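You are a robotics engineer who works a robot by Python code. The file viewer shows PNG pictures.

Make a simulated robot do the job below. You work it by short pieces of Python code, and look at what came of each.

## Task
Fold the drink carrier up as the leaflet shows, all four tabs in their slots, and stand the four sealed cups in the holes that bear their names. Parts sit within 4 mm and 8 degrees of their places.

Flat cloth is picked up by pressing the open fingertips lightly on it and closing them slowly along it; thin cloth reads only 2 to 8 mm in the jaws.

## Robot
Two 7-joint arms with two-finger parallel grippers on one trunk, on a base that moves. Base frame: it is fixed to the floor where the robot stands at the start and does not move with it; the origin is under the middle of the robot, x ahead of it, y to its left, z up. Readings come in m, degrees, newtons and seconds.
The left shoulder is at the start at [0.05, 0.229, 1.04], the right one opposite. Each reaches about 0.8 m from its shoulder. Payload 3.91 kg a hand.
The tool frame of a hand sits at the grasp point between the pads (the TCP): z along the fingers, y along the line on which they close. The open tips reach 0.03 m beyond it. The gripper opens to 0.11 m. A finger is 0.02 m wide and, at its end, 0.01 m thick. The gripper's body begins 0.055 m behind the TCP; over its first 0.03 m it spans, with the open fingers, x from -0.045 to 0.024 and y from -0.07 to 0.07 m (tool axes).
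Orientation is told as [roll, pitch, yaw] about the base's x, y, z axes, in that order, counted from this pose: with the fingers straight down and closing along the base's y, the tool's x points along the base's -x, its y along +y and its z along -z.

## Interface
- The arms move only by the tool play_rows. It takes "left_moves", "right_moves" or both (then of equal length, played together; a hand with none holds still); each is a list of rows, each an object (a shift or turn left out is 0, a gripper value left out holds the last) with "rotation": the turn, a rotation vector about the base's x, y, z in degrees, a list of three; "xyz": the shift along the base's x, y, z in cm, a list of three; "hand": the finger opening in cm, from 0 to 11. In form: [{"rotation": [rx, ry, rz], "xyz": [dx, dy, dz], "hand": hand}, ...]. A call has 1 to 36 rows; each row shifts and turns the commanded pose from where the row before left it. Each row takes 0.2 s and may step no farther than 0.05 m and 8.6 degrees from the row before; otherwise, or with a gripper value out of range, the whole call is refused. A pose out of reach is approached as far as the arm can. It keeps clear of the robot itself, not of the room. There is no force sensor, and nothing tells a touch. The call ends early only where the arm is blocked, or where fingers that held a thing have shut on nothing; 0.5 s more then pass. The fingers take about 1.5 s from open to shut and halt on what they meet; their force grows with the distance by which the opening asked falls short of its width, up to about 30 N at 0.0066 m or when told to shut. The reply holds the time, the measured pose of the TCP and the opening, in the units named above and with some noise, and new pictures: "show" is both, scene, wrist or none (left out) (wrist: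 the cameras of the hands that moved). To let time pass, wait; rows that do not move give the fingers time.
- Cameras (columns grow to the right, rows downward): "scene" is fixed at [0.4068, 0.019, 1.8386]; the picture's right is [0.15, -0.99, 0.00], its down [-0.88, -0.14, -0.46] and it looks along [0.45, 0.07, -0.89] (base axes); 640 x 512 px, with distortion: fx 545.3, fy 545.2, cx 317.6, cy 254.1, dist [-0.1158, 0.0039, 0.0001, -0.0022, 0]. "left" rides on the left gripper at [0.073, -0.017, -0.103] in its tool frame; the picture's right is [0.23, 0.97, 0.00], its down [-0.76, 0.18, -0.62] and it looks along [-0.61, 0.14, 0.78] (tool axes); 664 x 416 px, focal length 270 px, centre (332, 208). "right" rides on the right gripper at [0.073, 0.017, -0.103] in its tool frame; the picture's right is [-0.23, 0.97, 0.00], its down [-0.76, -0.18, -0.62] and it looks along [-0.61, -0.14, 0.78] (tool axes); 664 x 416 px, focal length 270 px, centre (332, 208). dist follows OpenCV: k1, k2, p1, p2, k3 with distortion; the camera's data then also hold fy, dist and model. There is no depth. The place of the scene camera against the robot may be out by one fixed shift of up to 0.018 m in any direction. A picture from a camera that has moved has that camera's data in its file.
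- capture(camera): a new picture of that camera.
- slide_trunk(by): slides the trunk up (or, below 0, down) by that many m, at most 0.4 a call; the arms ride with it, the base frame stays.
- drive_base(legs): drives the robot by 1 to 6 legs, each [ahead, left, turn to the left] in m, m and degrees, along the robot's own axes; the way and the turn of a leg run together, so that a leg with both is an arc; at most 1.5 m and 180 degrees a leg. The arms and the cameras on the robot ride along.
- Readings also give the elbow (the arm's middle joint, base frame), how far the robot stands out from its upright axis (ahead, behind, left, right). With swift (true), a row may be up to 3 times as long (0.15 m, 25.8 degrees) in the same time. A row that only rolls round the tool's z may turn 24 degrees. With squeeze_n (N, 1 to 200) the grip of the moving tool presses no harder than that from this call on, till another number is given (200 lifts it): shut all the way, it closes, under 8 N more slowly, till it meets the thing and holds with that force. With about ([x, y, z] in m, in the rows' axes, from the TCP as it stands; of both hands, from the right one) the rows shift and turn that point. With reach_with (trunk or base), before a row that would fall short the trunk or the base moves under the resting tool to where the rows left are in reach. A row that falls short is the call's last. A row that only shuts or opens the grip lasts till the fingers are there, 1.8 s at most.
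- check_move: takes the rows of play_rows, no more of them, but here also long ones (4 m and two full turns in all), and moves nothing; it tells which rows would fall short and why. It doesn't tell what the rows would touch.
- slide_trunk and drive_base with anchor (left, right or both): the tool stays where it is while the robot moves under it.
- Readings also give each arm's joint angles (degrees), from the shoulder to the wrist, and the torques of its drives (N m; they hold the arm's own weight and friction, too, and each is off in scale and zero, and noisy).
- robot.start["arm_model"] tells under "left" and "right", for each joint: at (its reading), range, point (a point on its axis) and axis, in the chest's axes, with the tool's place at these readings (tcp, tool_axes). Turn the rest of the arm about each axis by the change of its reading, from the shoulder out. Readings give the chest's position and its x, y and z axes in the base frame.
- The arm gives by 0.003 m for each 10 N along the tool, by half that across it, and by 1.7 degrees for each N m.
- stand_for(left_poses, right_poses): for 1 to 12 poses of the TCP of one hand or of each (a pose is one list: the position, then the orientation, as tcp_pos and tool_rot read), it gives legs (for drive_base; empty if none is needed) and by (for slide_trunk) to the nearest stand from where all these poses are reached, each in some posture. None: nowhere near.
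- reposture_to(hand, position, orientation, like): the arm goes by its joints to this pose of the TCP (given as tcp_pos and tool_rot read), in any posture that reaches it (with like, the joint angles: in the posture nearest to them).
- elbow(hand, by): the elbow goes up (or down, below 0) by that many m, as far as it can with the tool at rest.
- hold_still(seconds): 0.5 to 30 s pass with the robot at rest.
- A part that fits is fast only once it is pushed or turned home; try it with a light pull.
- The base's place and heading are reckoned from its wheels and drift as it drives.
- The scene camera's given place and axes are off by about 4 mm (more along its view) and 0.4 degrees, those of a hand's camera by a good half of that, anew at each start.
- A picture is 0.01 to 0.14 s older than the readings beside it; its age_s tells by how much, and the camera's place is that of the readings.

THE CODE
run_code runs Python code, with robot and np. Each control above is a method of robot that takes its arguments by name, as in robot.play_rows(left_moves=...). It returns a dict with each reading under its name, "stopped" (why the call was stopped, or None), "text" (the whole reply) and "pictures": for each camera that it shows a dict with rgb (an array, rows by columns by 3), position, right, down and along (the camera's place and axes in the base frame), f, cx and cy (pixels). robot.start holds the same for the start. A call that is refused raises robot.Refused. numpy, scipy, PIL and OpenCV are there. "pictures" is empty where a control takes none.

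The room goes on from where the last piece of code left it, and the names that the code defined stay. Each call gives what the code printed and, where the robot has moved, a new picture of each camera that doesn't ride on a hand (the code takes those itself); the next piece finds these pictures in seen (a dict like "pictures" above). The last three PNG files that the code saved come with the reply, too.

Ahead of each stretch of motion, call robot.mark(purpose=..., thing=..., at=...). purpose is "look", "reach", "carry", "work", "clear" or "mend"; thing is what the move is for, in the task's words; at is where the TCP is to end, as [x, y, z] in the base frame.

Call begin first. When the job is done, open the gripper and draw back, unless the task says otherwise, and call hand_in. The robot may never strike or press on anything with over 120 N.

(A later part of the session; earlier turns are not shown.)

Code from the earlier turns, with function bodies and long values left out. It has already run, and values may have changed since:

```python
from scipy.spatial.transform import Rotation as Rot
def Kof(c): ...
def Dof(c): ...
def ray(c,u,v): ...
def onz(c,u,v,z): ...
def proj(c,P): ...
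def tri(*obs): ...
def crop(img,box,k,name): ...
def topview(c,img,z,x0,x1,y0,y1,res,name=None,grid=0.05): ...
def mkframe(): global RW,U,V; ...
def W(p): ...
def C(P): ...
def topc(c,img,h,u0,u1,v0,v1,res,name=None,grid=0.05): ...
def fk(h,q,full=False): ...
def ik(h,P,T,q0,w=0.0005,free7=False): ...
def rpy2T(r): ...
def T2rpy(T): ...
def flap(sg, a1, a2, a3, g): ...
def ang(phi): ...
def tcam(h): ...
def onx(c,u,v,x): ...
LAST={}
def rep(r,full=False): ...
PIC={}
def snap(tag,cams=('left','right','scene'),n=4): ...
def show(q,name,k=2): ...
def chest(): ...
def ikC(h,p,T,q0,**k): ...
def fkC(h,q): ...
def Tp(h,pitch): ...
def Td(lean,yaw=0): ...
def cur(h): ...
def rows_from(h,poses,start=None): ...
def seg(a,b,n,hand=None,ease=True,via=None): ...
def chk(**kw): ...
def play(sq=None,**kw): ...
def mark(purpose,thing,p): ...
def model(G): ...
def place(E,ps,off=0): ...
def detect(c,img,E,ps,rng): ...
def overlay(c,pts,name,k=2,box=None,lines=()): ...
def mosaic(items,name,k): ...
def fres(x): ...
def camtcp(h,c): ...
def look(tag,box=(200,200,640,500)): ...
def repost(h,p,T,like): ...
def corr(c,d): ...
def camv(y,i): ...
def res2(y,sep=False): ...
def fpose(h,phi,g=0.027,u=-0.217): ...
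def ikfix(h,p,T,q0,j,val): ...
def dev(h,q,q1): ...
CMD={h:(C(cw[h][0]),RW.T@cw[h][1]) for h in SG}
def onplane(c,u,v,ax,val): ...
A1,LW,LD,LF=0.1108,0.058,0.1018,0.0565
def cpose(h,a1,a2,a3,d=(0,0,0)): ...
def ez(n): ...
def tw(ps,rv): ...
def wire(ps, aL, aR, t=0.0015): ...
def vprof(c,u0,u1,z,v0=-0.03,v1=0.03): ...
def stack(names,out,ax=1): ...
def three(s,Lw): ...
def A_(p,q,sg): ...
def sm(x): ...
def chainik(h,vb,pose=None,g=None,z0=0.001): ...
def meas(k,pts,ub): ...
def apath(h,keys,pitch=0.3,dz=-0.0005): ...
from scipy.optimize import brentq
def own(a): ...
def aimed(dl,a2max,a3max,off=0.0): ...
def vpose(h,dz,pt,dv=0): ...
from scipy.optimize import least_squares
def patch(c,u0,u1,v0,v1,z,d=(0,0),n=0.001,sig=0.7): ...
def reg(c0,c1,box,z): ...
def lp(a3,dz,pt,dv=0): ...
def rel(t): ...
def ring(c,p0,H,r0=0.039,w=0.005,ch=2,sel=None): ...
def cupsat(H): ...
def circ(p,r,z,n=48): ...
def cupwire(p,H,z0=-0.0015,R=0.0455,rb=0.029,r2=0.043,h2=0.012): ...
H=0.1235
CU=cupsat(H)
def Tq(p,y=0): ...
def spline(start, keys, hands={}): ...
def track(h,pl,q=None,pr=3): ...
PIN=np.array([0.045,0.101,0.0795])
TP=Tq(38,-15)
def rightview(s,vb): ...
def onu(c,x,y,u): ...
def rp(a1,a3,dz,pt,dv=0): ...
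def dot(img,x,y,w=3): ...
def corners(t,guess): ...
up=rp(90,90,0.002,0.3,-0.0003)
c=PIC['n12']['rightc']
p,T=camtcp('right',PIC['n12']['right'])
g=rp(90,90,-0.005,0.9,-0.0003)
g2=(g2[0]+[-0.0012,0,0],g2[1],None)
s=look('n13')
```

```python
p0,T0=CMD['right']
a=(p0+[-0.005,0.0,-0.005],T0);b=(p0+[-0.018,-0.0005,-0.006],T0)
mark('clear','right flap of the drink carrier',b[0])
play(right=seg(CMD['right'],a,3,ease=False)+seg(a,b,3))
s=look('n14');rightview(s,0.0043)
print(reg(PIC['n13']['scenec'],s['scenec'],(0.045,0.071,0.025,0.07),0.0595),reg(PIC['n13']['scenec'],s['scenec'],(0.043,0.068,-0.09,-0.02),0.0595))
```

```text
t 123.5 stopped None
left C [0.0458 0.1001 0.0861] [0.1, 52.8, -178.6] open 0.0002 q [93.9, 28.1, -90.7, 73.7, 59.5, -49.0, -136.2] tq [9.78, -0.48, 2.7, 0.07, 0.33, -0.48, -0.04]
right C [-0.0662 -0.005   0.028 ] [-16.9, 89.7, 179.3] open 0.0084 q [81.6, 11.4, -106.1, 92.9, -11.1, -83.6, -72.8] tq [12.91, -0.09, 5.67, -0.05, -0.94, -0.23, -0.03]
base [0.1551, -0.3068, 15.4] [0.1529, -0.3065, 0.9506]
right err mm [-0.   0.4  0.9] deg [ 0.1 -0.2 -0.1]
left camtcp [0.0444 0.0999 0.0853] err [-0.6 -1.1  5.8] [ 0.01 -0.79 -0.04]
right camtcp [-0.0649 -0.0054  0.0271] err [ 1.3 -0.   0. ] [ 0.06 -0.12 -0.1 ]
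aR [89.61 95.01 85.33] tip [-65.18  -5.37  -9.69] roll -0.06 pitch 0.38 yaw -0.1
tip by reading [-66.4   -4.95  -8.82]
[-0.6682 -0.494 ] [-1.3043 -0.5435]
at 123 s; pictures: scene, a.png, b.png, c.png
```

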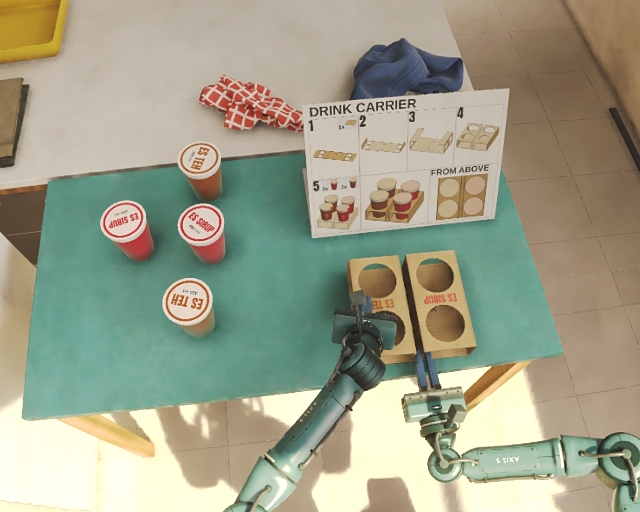

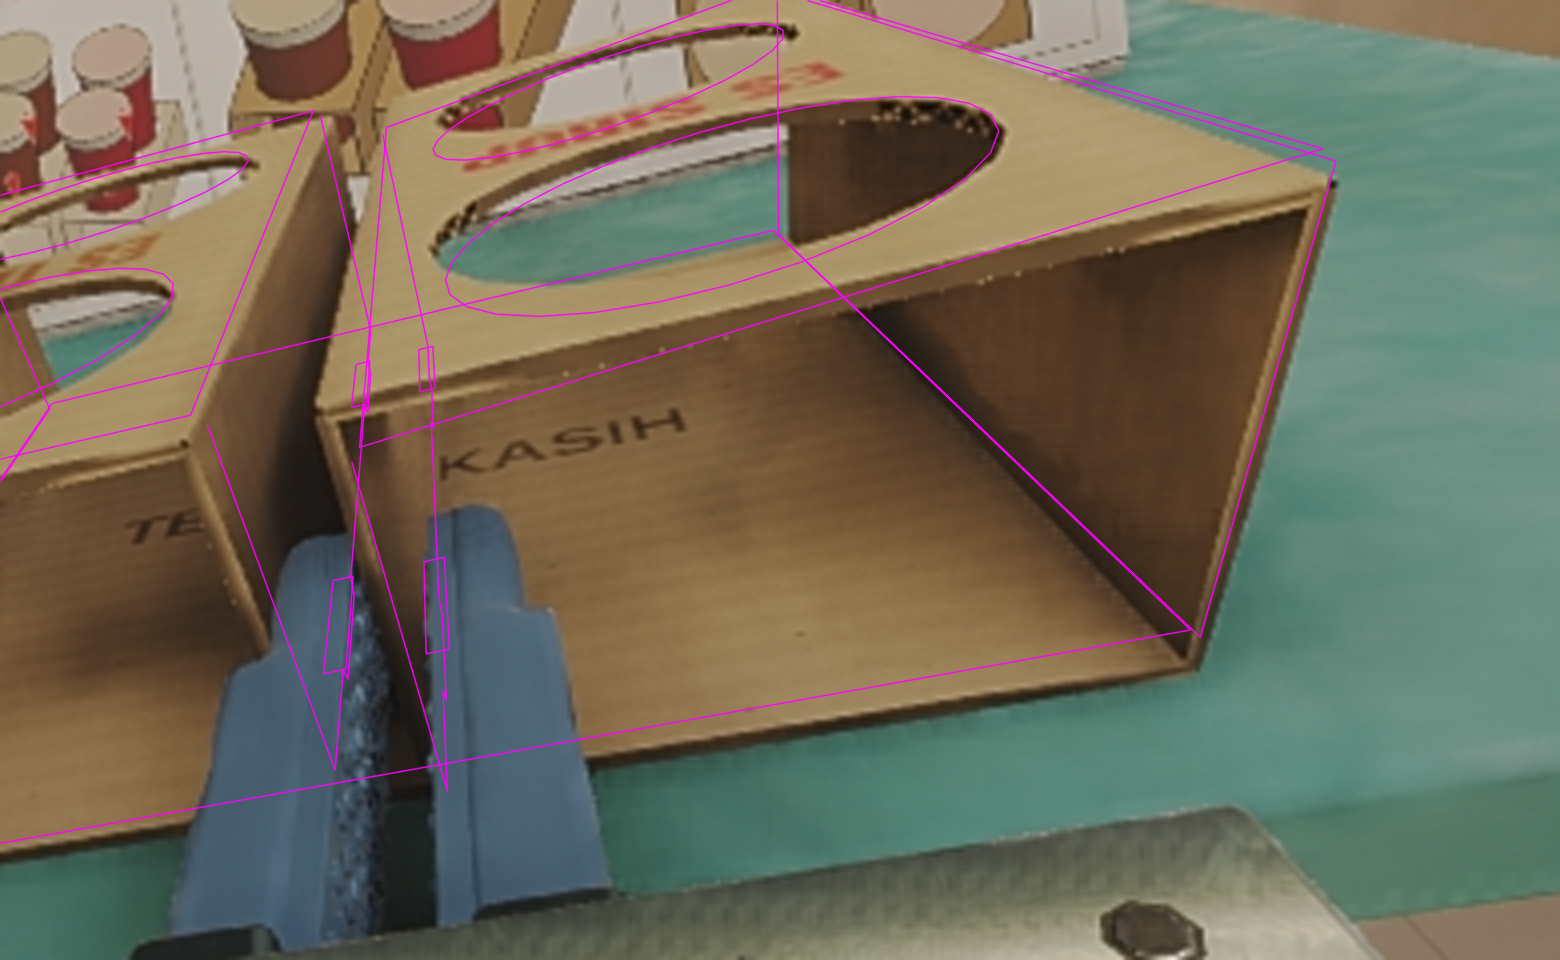

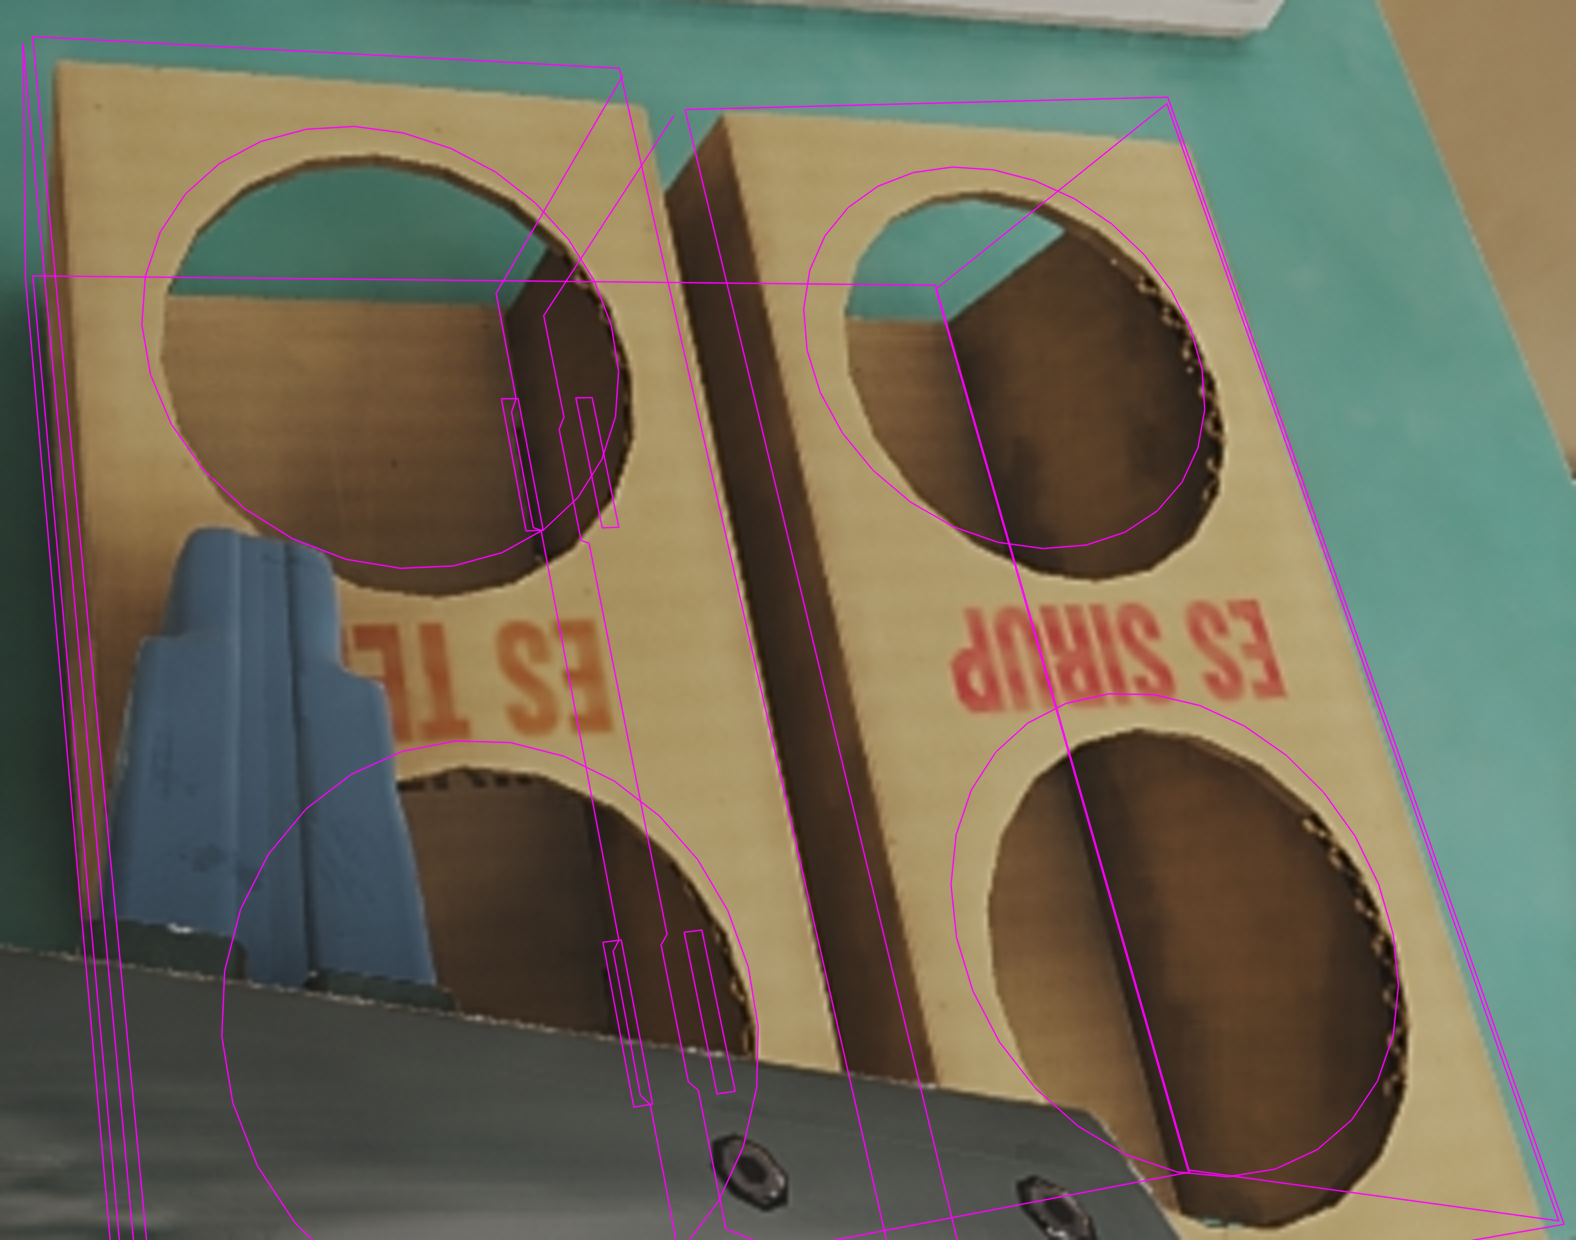

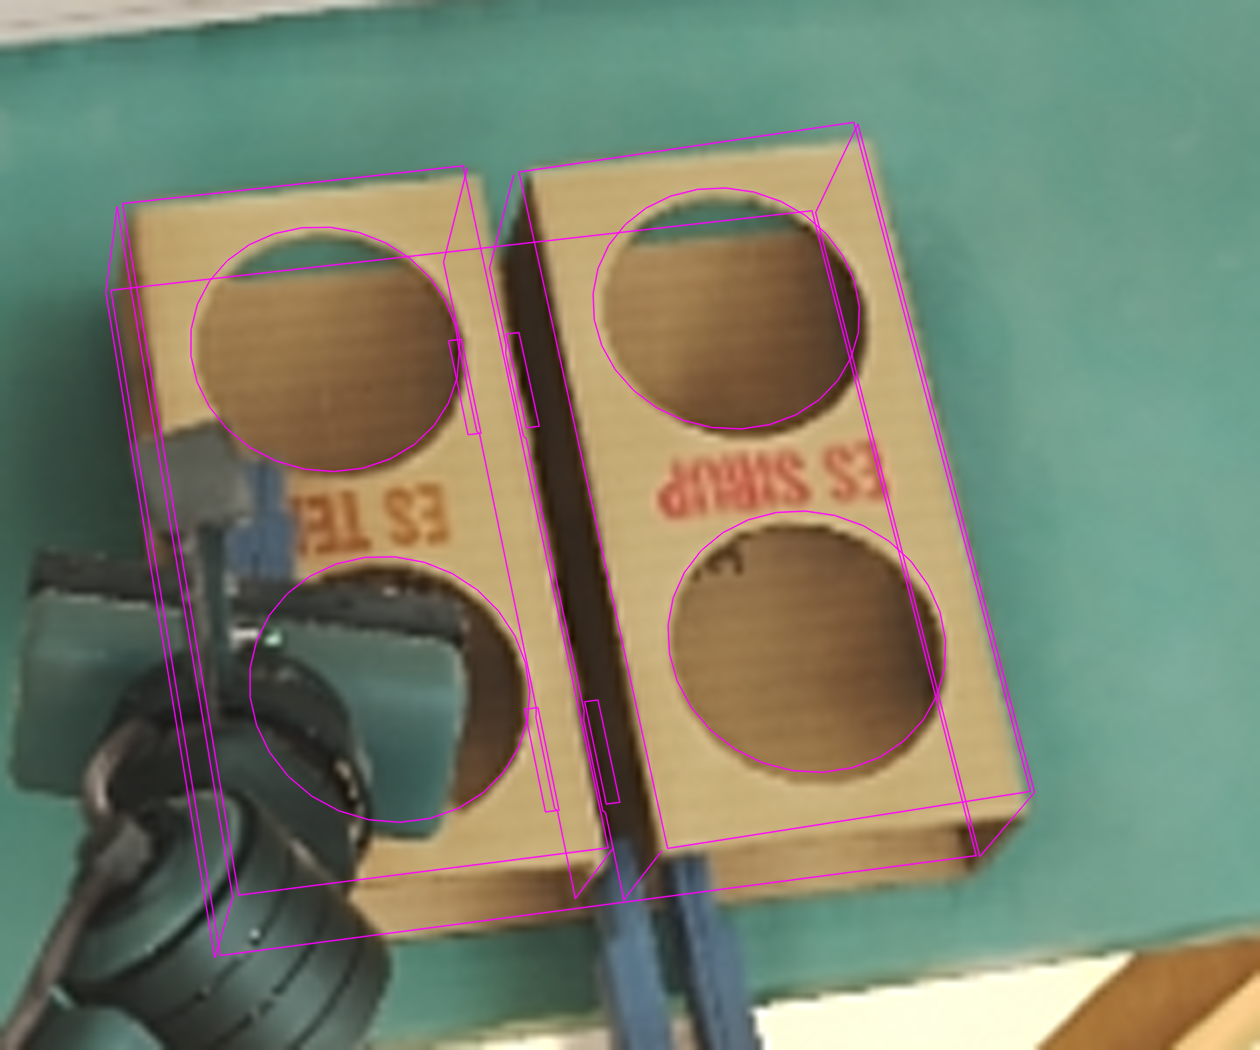

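```python
def vchest(u,v,hd,z=0.9505): return np.r_[W([u,v,0])[:2],z],RW@Rot.from_euler('z',hd,degrees=True).as_matrix()
def ikS(st,h,p,T,q0):
    cp,cR=vchest(*st);q,e=ik(h,cR.T@(W(p)-cp),cR.T@RW@T,q0,w=0.0002);P,TT,pts=fk(h,q,True);return q,e,[C(cR@x+cp) for x in pts],pts
HC=np.array([0.08,0.004])
HO={'RF':HC+[.0521,-.06],'RN':HC+[-.0521,-.06],'LF':HC+[.0521,.06],'LN':HC+[-.0521,.06]}
q0=np.array(LAST['left_joint angles'])
for st in[(-0.47,0.18,-30),(-0.42,0.12,-15),(-0.37,0.08,0),(-0.45,0.14,-25,1.02)]:
    print(st)
    for k,p,y in[('S1',CU['S1'],0),('S2',CU['S2'],10),('T2',CU['T2'],0),('T1',CU['T1'],-10),('RF',HO['RF'],-25),('RN',HO['RN'],-25),('LF',HO['LF'],-25),('LN',HO['LN'],-25)]:
        for z in(0.12,0.2):
            q,e,pts,pc=ikS(st,'left',np.r_[p,z],Tq(38,y),q0);print(' ',k,z,q.round(0),round(e,3),'elb',pts[3].round(2),'wr(chest)',pc[5].round(2))
```

```text
(-0.47, 0.18, -30)
  S1 0.12 [  99.   85.  -87.  101.   54.  -65. -129.] 0.0 elb [-0.12  0.6   0.18] wr(chest) [0.38 0.47 0.07]
  S1 0.2 [ 107.   81.  -82.   96.   60.  -76. -137.] 0.0 elb [-0.1   0.58  0.19] wr(chest) [0.38 0.47 0.15]
  S2 0.12 [  98.   93.  -86.   84.   60.  -59. -143.] 0.0 elb [-0.15  0.62  0.17] wr(chest) [0.34 0.6  0.07]
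  S2 0.2 [ 106.   87.  -79.   79.   60.  -71. -152.] 0.0 elb [-0.13  0.61  0.18] wr(chest) [0.34 0.6  0.15]
  T2 0.12 [  96.   56.  -86.   45.   67.  -50. -156.] 0.0 elb [-0.03  0.47  0.19] wr(chest) [0.52 0.56 0.07]
  T2 0.2 [ 105.   51.  -83.   35.   67.  -58. -165.] 0.0 elb [-0.02  0.45  0.23] wr(chest) [0.52 0.56 0.15]
  T1 0.12 [ 100.  116.  -81.  134.   66.  -65. -138.] 0.0 elb [-0.27  0.66  0.15] wr(chest) [0.21 0.44 0.07]
  T1 0.2 [ 109.  107.  -71.  127.   75.  -82. -143.] 0.0 elb [-0.22  0.65  0.15] wr(chest) [0.21 0.44 0.15]
  RF 0.12 [ 105.   24.  -98.   87.   53.  -71. -104.] 0.0 elb [-0.01  0.31  0.24] wr(chest) [0.49 0.08 0.07]
  RF 0.2 [ 111.   23.  -93.   82.   61.  -75. -112.] 0.0 elb [-0.02  0.3   0.27] wr(chest) [0.49 0.08 0.15]
  RN 0.12 [ 110.   21. -101.  104.   55.  -82.  -87.] 0.0 elb [-0.02  0.29  0.27] wr(chest) [0.4  0.03 0.07]
  RN 0.2 [117.  21. -95.  99.  64. -85. -96.] 0.0 elb [-0.04  0.3   0.3 ] wr(chest) [0.4  0.03 0.15]
  LF 0.12 [ 105.   47.  -96.  109.   52.  -73. -106.] 0.0 elb [-0.02  0.43  0.23] wr(chest) [0.43 0.19 0.07]
  LF 0.2 [ 112.   45.  -91.  103.   61.  -78. -114.] 0.0 elb [-0.02  0.42  0.26] wr(chest) [0.43 0.19 0.15]
  LN 0.12 [111.  44. -98. 126.  54. -85. -90.] 0.0 elb [-0.02  0.41  0.25] wr(chest) [0.34 0.14 0.07]
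  LN 0.2 [118.  43. -91. 120.  65. -88. -98.] 0.0 elb [-0.03  0.42  0.28] wr(chest) [0.34 0.14 0.15]
(-0.42, 0.12, -15)
  S1 0.12 [  99.   74.  -89.  100.   57.  -61. -131.] 0.0 elb [-0.14  0.58  0.19] wr(chest) [0.43 0.4  0.07]
  S1 0.2 [ 107.   70.  -84.   95.   64.  -71. -139.] 0.0 elb [-0.12  0.57  0.21] wr(chest) [0.43 0.4  0.15]
  S2 0.12 [  98.   79.  -87.   81.   64.  -55. -147.] 0.0 elb [-0.16  0.6   0.18] wr(chest) [0.42 0.54 0.07]
  S2 0.2 [ 106.   75.  -82.   75.   66.  -66. -154.] 0.0 elb [-0.14  0.59  0.2 ] wr(chest) [0.42 0.54 0.15]
  T2 0.12 [  95.   43.  -83.   43.   70.  -49. -160.] 0.0 elb [-0.03  0.46  0.19] wr(chest) [0.59 0.45 0.07]
  T2 0.2 [ 103.   37.  -80.   33.   71.  -56. -169.] 0.0 elb [-0.02  0.43  0.23] wr(chest) [0.59 0.45 0.15]
  T1 0.12 [ 100.  105.  -83.  132.   70.  -60. -143.] 0.0 elb [-0.29  0.64  0.16] wr(chest) [0.26 0.42 0.07]
  T1 0.2 [ 109.   98.  -75.  125.   80.  -75. -147.] 0.0 elb [-0.25  0.63  0.17] wr(chest) [0.26 0.42 0.15]
  RF 0.12 [ 106.   14.  -97.   93.   54.  -70. -102.] 0.0 elb [-0.01  0.31  0.25] wr(chest) [ 0.43 -0.    0.07]
  RF 0.2 [ 112.   13.  -91.   87.   63.  -74. -110.] 0.0 elb [-0.02  0.31  0.28] wr(chest) [ 0.43 -0.    0.15]
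  RN 0.12 [112.  11. -98. 109.  57. -80. -85.] 0.0 elb [-0.03  0.29  0.28] wr(chest) [ 0.33 -0.03  0.07]
  RN 0.2 [119.  12. -91. 104.  67. -82. -94.] 0.0 elb [-0.04  0.3   0.32] wr(chest) [ 0.33 -0.03  0.15]
  LF 0.12 [ 105.   37.  -95.  112.   54.  -70. -106.] 0.0 elb [-0.03  0.43  0.24] wr(chest) [0.4  0.11 0.07]
  LF 0.2 [ 112.   35.  -89.  107.   65.  -74. -114.] 0.0 elb [-0.03  0.42  0.27] wr(chest) [0.4  0.11 0.15]
  LN 0.12 [112.  34. -97. 130.  55. -81. -88.] 0.0 elb [-0.03  0.42  0.27] wr(chest) [0.3  0.09 0.07]
  LN 0.2 [119.  34. -89. 124.  69. -83. -97.] 0.0 elb [-0.05  0.42  0.3 ] wr(chest) [0.3  0.09 0.15]
(-0.37, 0.08, 0)
  S1 0.12 [  99.   60.  -90.   97.   60.  -58. -134.] 0.0 elb [-0.15  0.57  0.2 ] wr(chest) [0.47 0.32 0.07]
  S1 0.2 [ 106.   57.  -85.   92.   68.  -66. -141.] 0.0 elb [-0.14  0.56  0.22] wr(chest) [0.47 0.32 0.15]
  S2 0.12 [  96.   63.  -87.   76.   68.  -52. -151.] 0.0 elb [-0.16  0.58  0.19] wr(chest) [0.5  0.45 0.07]
  S2 0.2 [ 104.   60.  -83.   70.   71.  -62. -157.] 0.0 elb [-0.15  0.57  0.21] wr(chest) [0.5  0.45 0.15]
  T2 0.12 [  94.   27.  -80.   36.   73.  -48. -167.] 0.0 elb [-0.03  0.43  0.19] wr(chest) [0.63 0.32 0.07]
  T2 0.2 [ 105.   22.  -96.   28.   90.  -50. -172.] 0.041 elb [-0.04  0.41  0.25] wr(chest) [0.63 0.32 0.15]
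  T1 0.12 [ 100.   91.  -85.  128.   73.  -56. -147.] 0.0 elb [-0.31  0.62  0.17] wr(chest) [0.31 0.38 0.07]
  T1 0.2 [ 108.   86.  -77.  122.   83.  -69. -150.] 0.0 elb [-0.28  0.62  0.19] wr(chest) [0.31 0.38 0.15]
  RF 0.12 [ 107.    3.  -95.   95.   56.  -68. -102.] 0.0 elb [-0.02  0.31  0.26] wr(chest) [ 0.37 -0.07  0.07]
  RF 0.2 [ 113.    3.  -88.   90.   65.  -71. -110.] 0.0 elb [-0.03  0.31  0.29] wr(chest) [ 0.37 -0.07  0.15]
  RN 0.12 [114.   1. -95. 112.  58. -77. -85.] 0.0 elb [-0.04  0.29  0.29] wr(chest) [ 0.26 -0.07  0.07]
  RN 0.2 [121.   3. -87. 106.  69. -78. -94.] 0.0 elb [-0.05  0.3   0.33] wr(chest) [ 0.26 -0.07  0.15]
  LF 0.12 [ 105.   26.  -94.  113.   55.  -66. -107.] 0.0 elb [-0.04  0.43  0.24] wr(chest) [0.37 0.05 0.07]
  LF 0.2 [ 112.   25.  -87.  107.   67.  -70. -115.] 0.0 elb [-0.05  0.42  0.28] wr(chest) [0.37 0.05 0.15]
  LN 0.12 [113.  25. -94. 131.  56. -76. -89.] 0.0 elb [-0.05  0.42  0.28] wr(chest) [0.26 0.05 0.07]
  LN 0.2 [120.  26. -85. 125.  71. -78. -98.] 0.0 elb [-0.07  0.43  0.31] wr(chest) [0.26 0.05 0.15]
(-0.45, 0.14, -25, 1.02)
  S1 0.12 [  92.   86.  -93.  103.   49.  -54. -124.] 0.0 elb [-0.14  0.59  0.24] wr(chest) [ 0.39  0.47 -0.  ]
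  S1 0.2 [ 100.   84.  -86.  101.   58.  -64. -133.] 0.0 elb [-0.13  0.58  0.25] wr(chest) [0.39 0.47 0.08]
  S2 0.12 [  92.   91.  -92.   84.   59.  -45. -140.] 0.0 elb [-0.16  0.6   0.24] wr(chest) [ 0.36  0.6  -0.  ]
  S2 0.2 [  99.   89.  -85.   82.   63.  -58. -149.] 0.0 elb [-0.16  0.6   0.24] wr(chest) [0.36 0.6  0.08]
  T2 0.12 [  88.   56.  -87.   48.   68.  -42. -154.] 0.0 elb [-0.03  0.47  0.23] wr(chest) [ 0.53  0.54 -0.  ]
  T2 0.2 [  97.   54.  -84.   45.   69.  -51. -160.] 0.0 elb [-0.03  0.46  0.26] wr(chest) [0.53 0.54 0.08]
  T1 0.12 [  92.  118.  -92.  134.   56.  -48. -136.] 0.0 elb [-0.3   0.64  0.23] wr(chest) [ 0.22  0.45 -0.  ]
  T1 0.2 [ 102.  115.  -81.  132.   71.  -64. -145.] 0.0 elb [-0.28  0.64  0.22] wr(chest) [0.22 0.45 0.08]
  RF 0.12 [  99.   24. -102.   95.   45.  -68.  -96.] 0.0 elb [-0.    0.3   0.28] wr(chest) [ 0.46  0.07 -0.  ]
  RF 0.2 [ 106.   24.  -97.   93.   55.  -72. -103.] 0.0 elb [-0.01  0.31  0.32] wr(chest) [0.46 0.07 0.08]
  RN 0.12 [ 105.   19. -106.  111.   47.  -80.  -79.] 0.0 elb [-0.01  0.28  0.31] wr(chest) [ 0.37  0.02 -0.  ]
  RN 0.2 [112.  21. -99. 110.  57. -82. -87.] 0.0 elb [-0.02  0.29  0.35] wr(chest) [0.37 0.02 0.08]
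  LF 0.12 [  98.   47. -100.  115.   42.  -68. -100.] 0.0 elb [-0.02  0.43  0.27] wr(chest) [ 0.41  0.18 -0.  ]
  LF 0.2 [ 106.   47.  -94.  113.   54.  -73. -108.] 0.0 elb [-0.02  0.43  0.3 ] wr(chest) [0.41 0.18 0.08]
  LN 0.12 [ 103.   43. -104.  133.   41.  -82.  -83.] 0.0 elb [-0.01  0.41  0.29] wr(chest) [ 0.32  0.13 -0.  ]
  LN 0.2 [112.  44. -96. 130.  56. -84. -91.] 0.0 elb [-0.02  0.42  0.33] wr(chest) [0.32 0.13 0.08]
at 123 s; pictures: none, as the robot has not moved
```

```python
ST=(-0.46,0.20,-30)
def predrive(p,T):
    cp,cR=vchest(*ST);c0,R0=chest();M=R0@cR.T
    return C(c0+M@(W(p)-cp)),RW.T@M@RW@T
pL,TL=predrive([0.19,0.405,0.20],Tq(38,-5));pR,TR=predrive([-0.175,-0.085,0.05],Tq(-15,10));print(pL,pR)
plL=spline(CMD['left'],[(PIN+[-0.003,0.001,0.03],TP,3),([-0.03,0.18,0.185],Tq(38,-6),4),(pL,TL,10)],{5:11})
p0,T0=CMD['right']
plR=spline(CMD['right'],[([-0.088,-0.005,0.029],Tq(0.3),3),([-0.088,0.005,0.0575],Tq(0),5)],{4:11});plR+=[(plR[-1][0],plR[-1][1],None)]*(len(plL)-len(plR))
print([round(float(np.linalg.norm(r['xyz'])),1) for r in rows_from('left',plL)])
r=chk(left=plL,right=plR)
if 'every row' in r['text']:
    mark('clear','drink carrier',pL)
    play(left=plL,right=plR)
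    s=look('n15')
```

```text
[-0.1921  0.4862  0.2006] [-0.2713 -0.1196  0.0505]
[0.5, 1.2, 1.4, 2.2, 3.7, 4.0, 3.4, 3.3, 4.0, 4.4, 4.6, 4.6, 4.3, 3.8, 3.0, 2.0, 0.7]
every row is in reach
t 127.9 stopped None
left C [-0.1914  0.4861  0.2013] [0.0, 52.0, -139.3] open 0.1096 q [112.5, 88.5, -84.0, 111.7, 63.4, -79.9, -134.8] tq [6.03, -3.71, 5.58, -1.1, -0.48, 0.56, -0.06]
right C [-0.0891  0.0065  0.0565] [-69.7, 89.9, 126.7] open 0.1098 q [84.5, 10.9, -104.4, 98.5, -8.2, -88.6, -75.6] tq [12.7, -0.02, 5.99, 0.38, -0.88, -0.37, -0.1]
base [0.1551, -0.3068, 15.4] [0.1528, -0.306, 0.9489]
left err mm [ 0.6 -0.1  0.7] deg [-0.   0.1  0.2]
right err mm [-1.1  1.5 -1. ] deg [0.1 0.  0.1]
left camtcp [-0.1917  0.4847  0.1997] err [ 0.4 -1.5 -0.9] [ 0.08 -0.04 -0.04]
right camtcp [-0.0882  0.0062  0.0565] err [-0.2  1.2 -1. ] [-0.02 -0.04 -0.05]
at 128 s; pictures: scene, a.png, b.png, c.png
```

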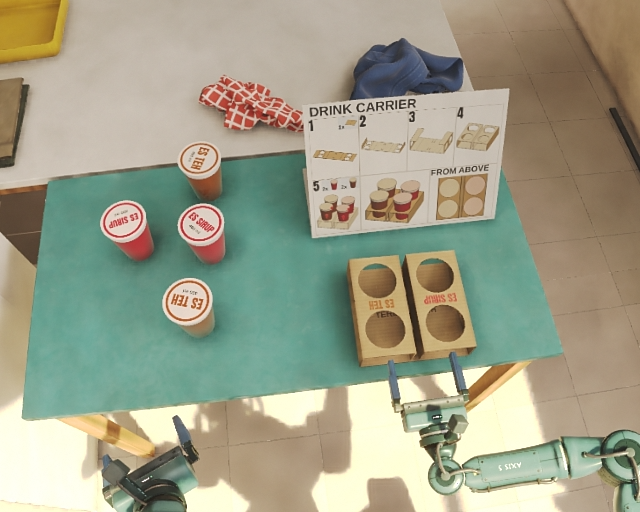

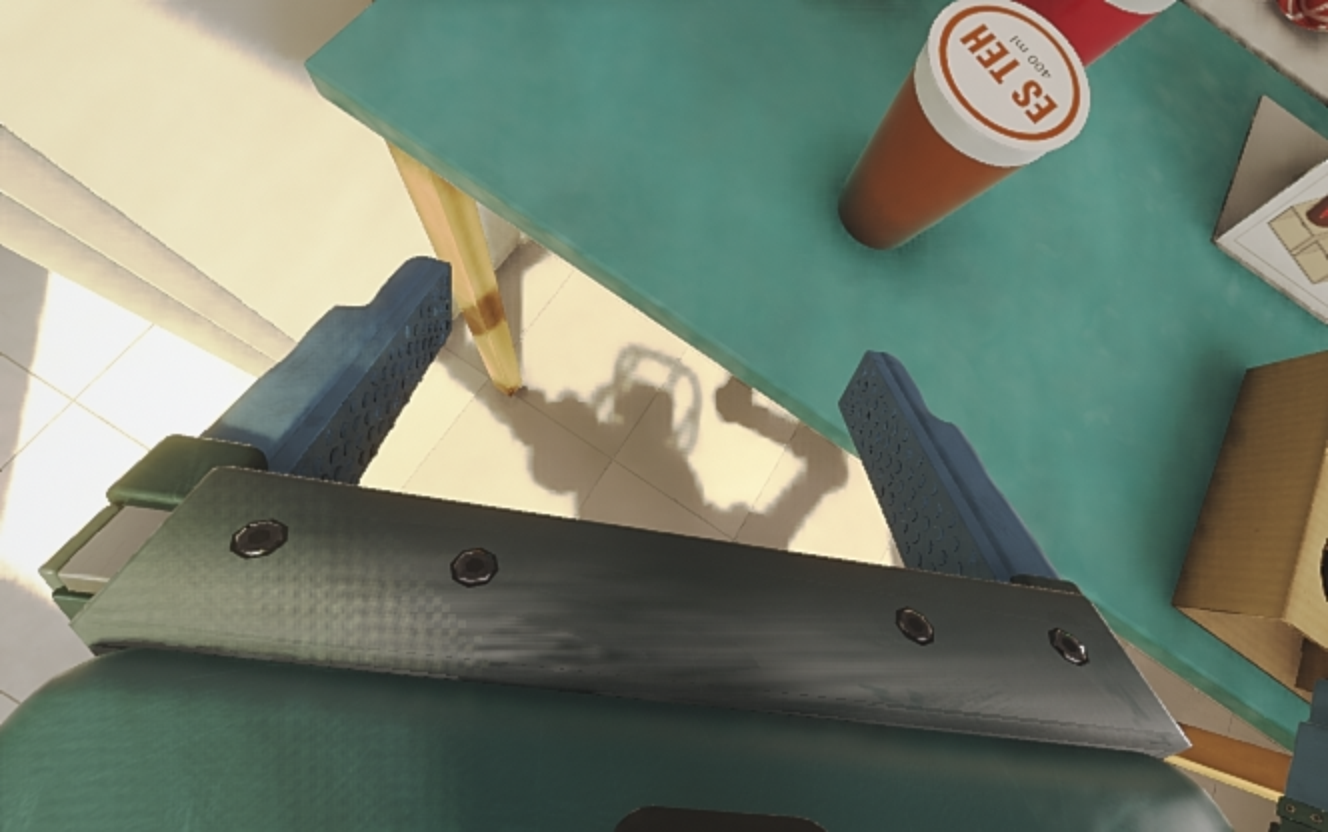

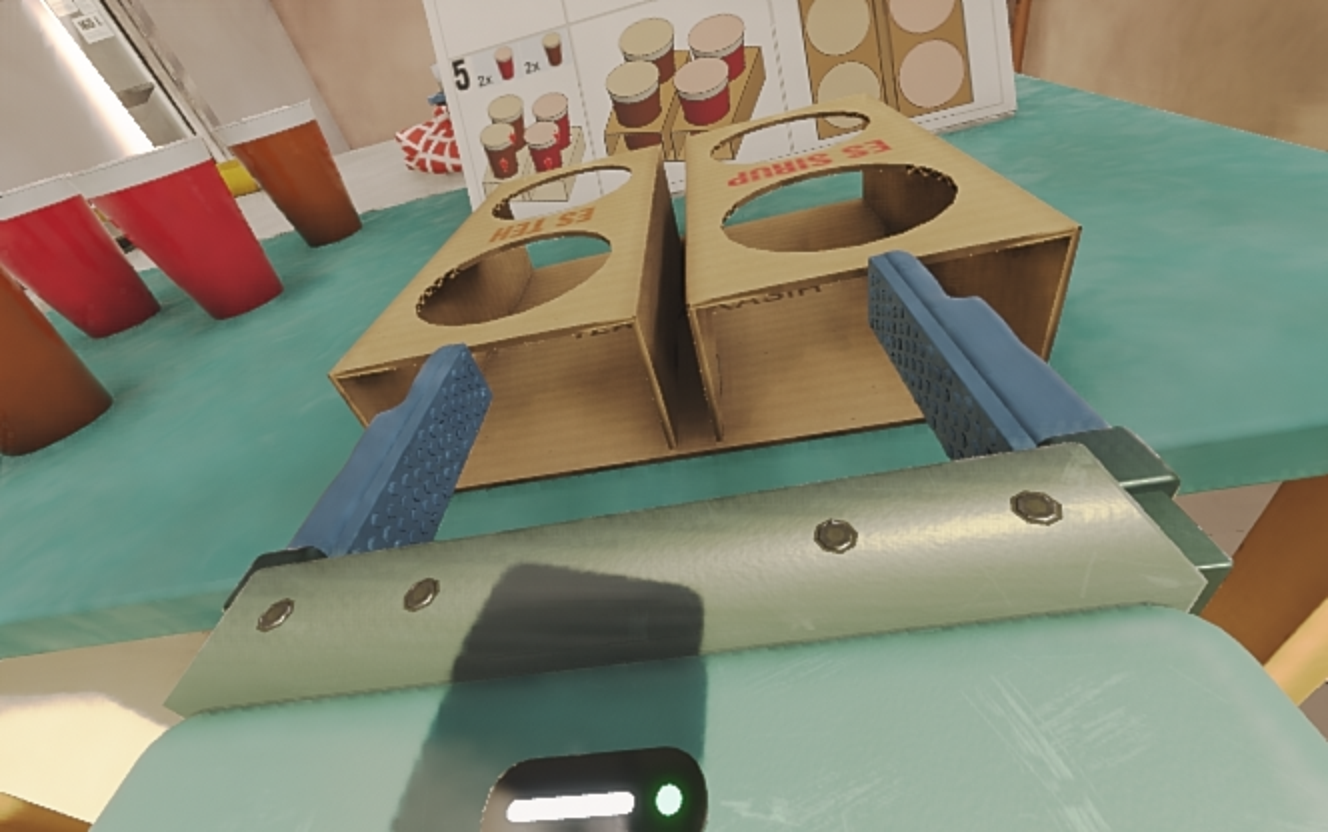

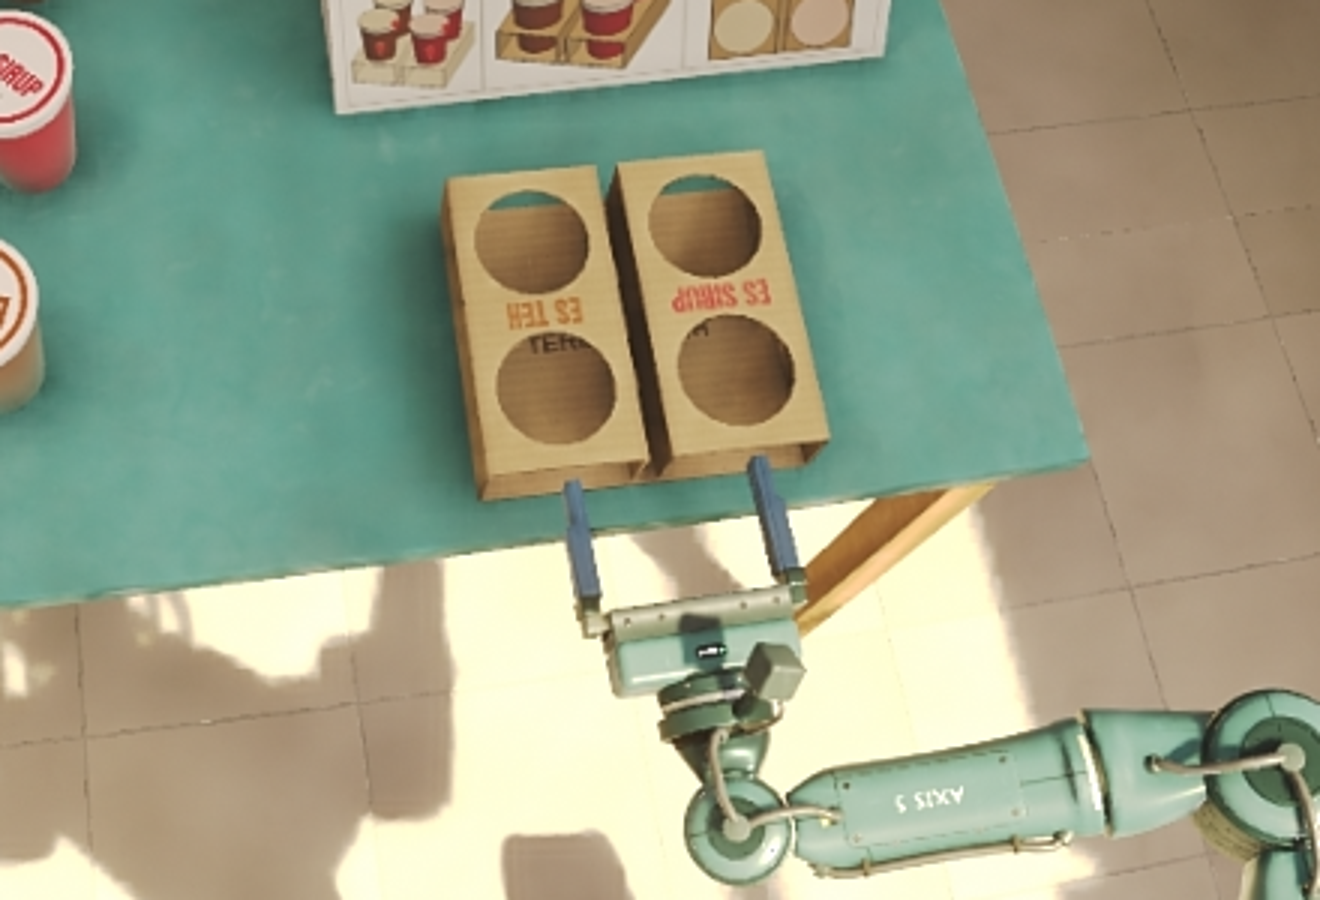

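```python
c=PIC['n15']['rightc']
crop(c['rgb']*1.6,(290,100,400,240),9,'a.png')
px=[dot(c['rgb'],*g_) for g_ in[(166,188),(318,160),(344,152),(539,114)]];print(np.round(px,1))
uL=brentq(lambda u:np.linalg.norm(onu(c,*px[0],u)-onu(c,*px[1],u))-(LD+0.0015),-0.07,-0.03);uR=brentq(lambda u:np.linalg.norm(onu(c,*px[2],u)-onu(c,*px[3],u))-(LD+0.0015),-0.07,-0.03);print(uL,uR)
def onfront(c,x,y,u0,k):
    o,d=ray(c,x,y);o=C(o);d=RW.T@d;return o+d*(u0+k*o[1]-o[0])/(d[0]-k*d[1])
o=least_squares(lambda x:[np.linalg.norm(onfront(c,*px[i],*x)-onfront(c,*px[i+1],*x))-(LD+0.0015) for i in(0,2)],[-0.05,0.02]);print(o.x)
print((np.array([onfront(c,*q,*o.x) for q in px])*1000).round(2))
print(ring(PIC['n15']['leftc'],CU['T1'],H))
```

```text
[[169.  189.5]
 [315.  162.6]
 [341.5 149. ]
 [539.6 113.6]]
-0.03859011653479127 -0.05243367720063684
[-0.0473  0.0566]
[[ -40.49  120.4    52.4 ]
 [ -46.32   17.26   53.25]
 [ -47.32   -0.32   58.91]
 [ -53.16 -103.46   58.21]]
(array([0.0818, 0.4288]), np.float64(0.038287800371293465), np.float64(0.00022964894387743798), 58)
at 128 s; pictures: a.png
```

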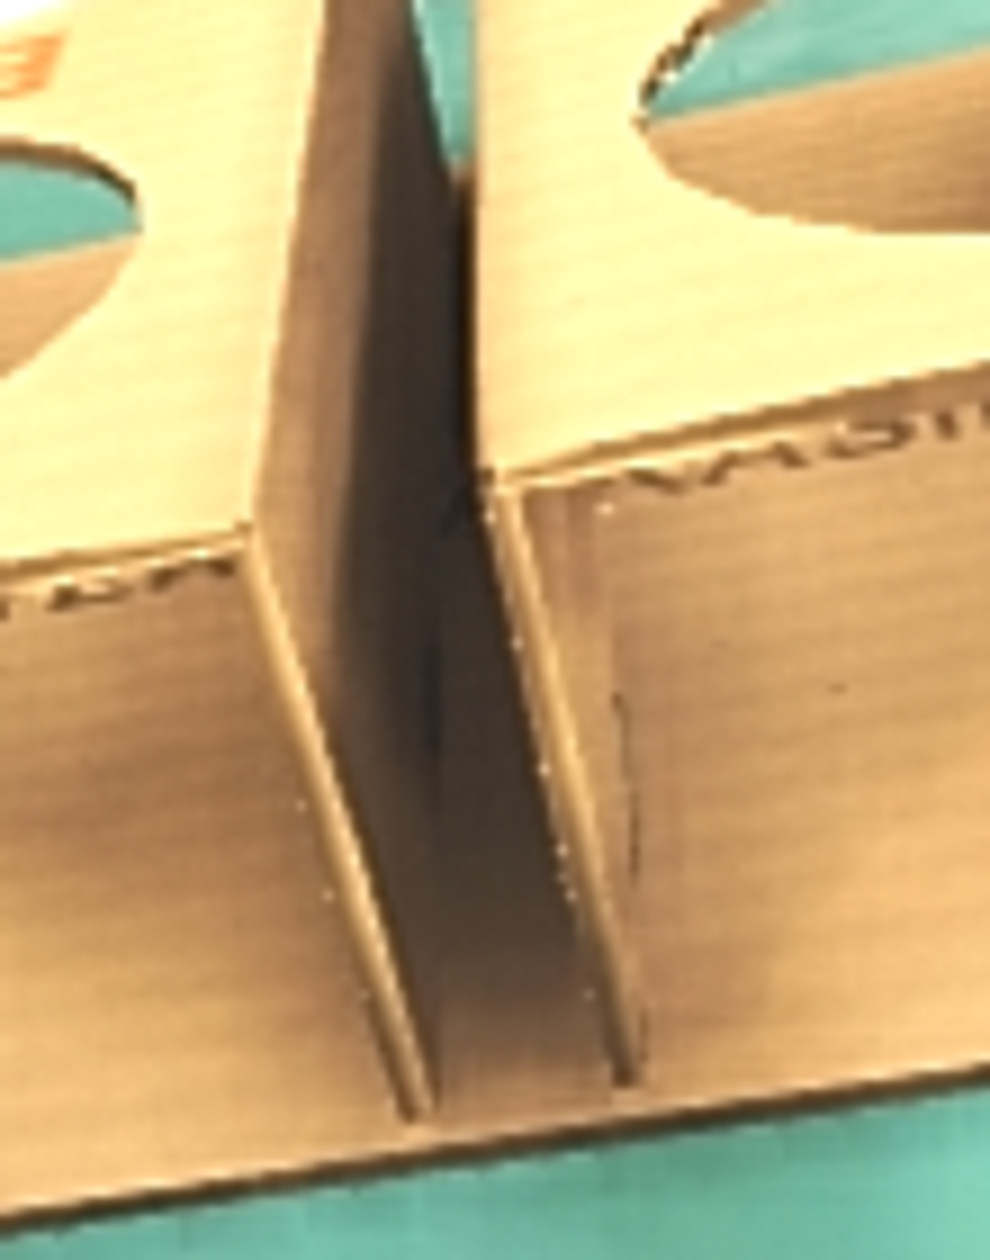

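```python
px=[dot(c['rgb'],*g_,w=1) for g_ in[(165.3,187.5),(316.5,158.05),(343.6,152.3),(539.6,113.6)]];px[2]=(343.6,152.3);print(np.round(px,1))
o=least_squares(lambda x:[np.linalg.norm(onfront(c,*px[i],*x)-onfront(c,*px[i+1],*x))-(LD+0.0015) for i in(0,2)],[-0.05,0.02]);print(o.x)
print((np.array([onfront(c,*q,*o.x) for q in px])*1000).round(2))
for x,y in[(415,1121),(625,1087)]: print((onfront(c,290+x/9-.5,100+y/9-.5,o.x[0]+0.003,o.x[1])*1000).round(2))
for x,y in[(415,1146),(625,1118)]: print((onfront(c,290+x/9-.5,100+y/9-.5,o.x[0],o.x[1])*1000).round(2))
```

```text
[[164.3 188.2]
 [316.6 158.3]
 [343.6 152.3]
 [539.6 113.6]]
[-0.0487  0.0285]
[[ -45.32  118.49   56.5 ]
 [ -48.26   15.23   56.84]
 [ -48.73   -1.2    57.28]
 [ -51.67 -104.45   57.44]]
[-45.24  16.16   0.38]
[-45.73  -1.07   0.62]
[-48.24  16.19   0.4 ]
[-48.72  -0.74   0.04]
at 128 s; pictures: none, as the robot has not moved
```

```python
g=(np.array([-0.052,0.0055,0.0575]),Tq(0))
mark('work','drink carrier: slide it back from the table edge',g[0])
play(right=seg(CMD['right'],g,7))
plR=spline(CMD['right'],[([-0.085,0.002,0.0575],Tq(0,1),3),(pR,TR,9)])
mark('clear','drink carrier',pR)
play(right=plR)
s=look('n16')
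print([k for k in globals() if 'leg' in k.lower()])
```

```text
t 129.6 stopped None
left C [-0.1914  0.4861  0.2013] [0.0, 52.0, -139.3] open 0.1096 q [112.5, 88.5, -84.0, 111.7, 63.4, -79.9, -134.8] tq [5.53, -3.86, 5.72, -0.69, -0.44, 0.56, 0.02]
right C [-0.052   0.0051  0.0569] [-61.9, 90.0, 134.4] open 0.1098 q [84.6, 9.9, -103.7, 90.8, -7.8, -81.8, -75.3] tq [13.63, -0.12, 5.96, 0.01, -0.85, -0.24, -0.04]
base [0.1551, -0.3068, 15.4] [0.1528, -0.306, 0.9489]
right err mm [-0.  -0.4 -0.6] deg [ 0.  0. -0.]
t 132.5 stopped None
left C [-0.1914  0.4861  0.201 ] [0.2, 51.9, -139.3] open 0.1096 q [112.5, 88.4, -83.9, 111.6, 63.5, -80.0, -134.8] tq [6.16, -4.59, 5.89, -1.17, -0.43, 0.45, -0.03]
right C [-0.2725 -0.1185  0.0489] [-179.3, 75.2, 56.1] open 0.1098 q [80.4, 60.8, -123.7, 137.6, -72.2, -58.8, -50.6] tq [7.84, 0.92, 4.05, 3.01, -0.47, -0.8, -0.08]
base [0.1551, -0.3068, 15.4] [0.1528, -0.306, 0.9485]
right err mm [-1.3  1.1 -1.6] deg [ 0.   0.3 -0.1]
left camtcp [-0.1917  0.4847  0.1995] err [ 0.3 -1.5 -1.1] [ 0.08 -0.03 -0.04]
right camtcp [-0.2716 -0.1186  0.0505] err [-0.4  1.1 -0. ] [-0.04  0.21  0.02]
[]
at 132 s; pictures: scene, a.png, b.png, c.png
```

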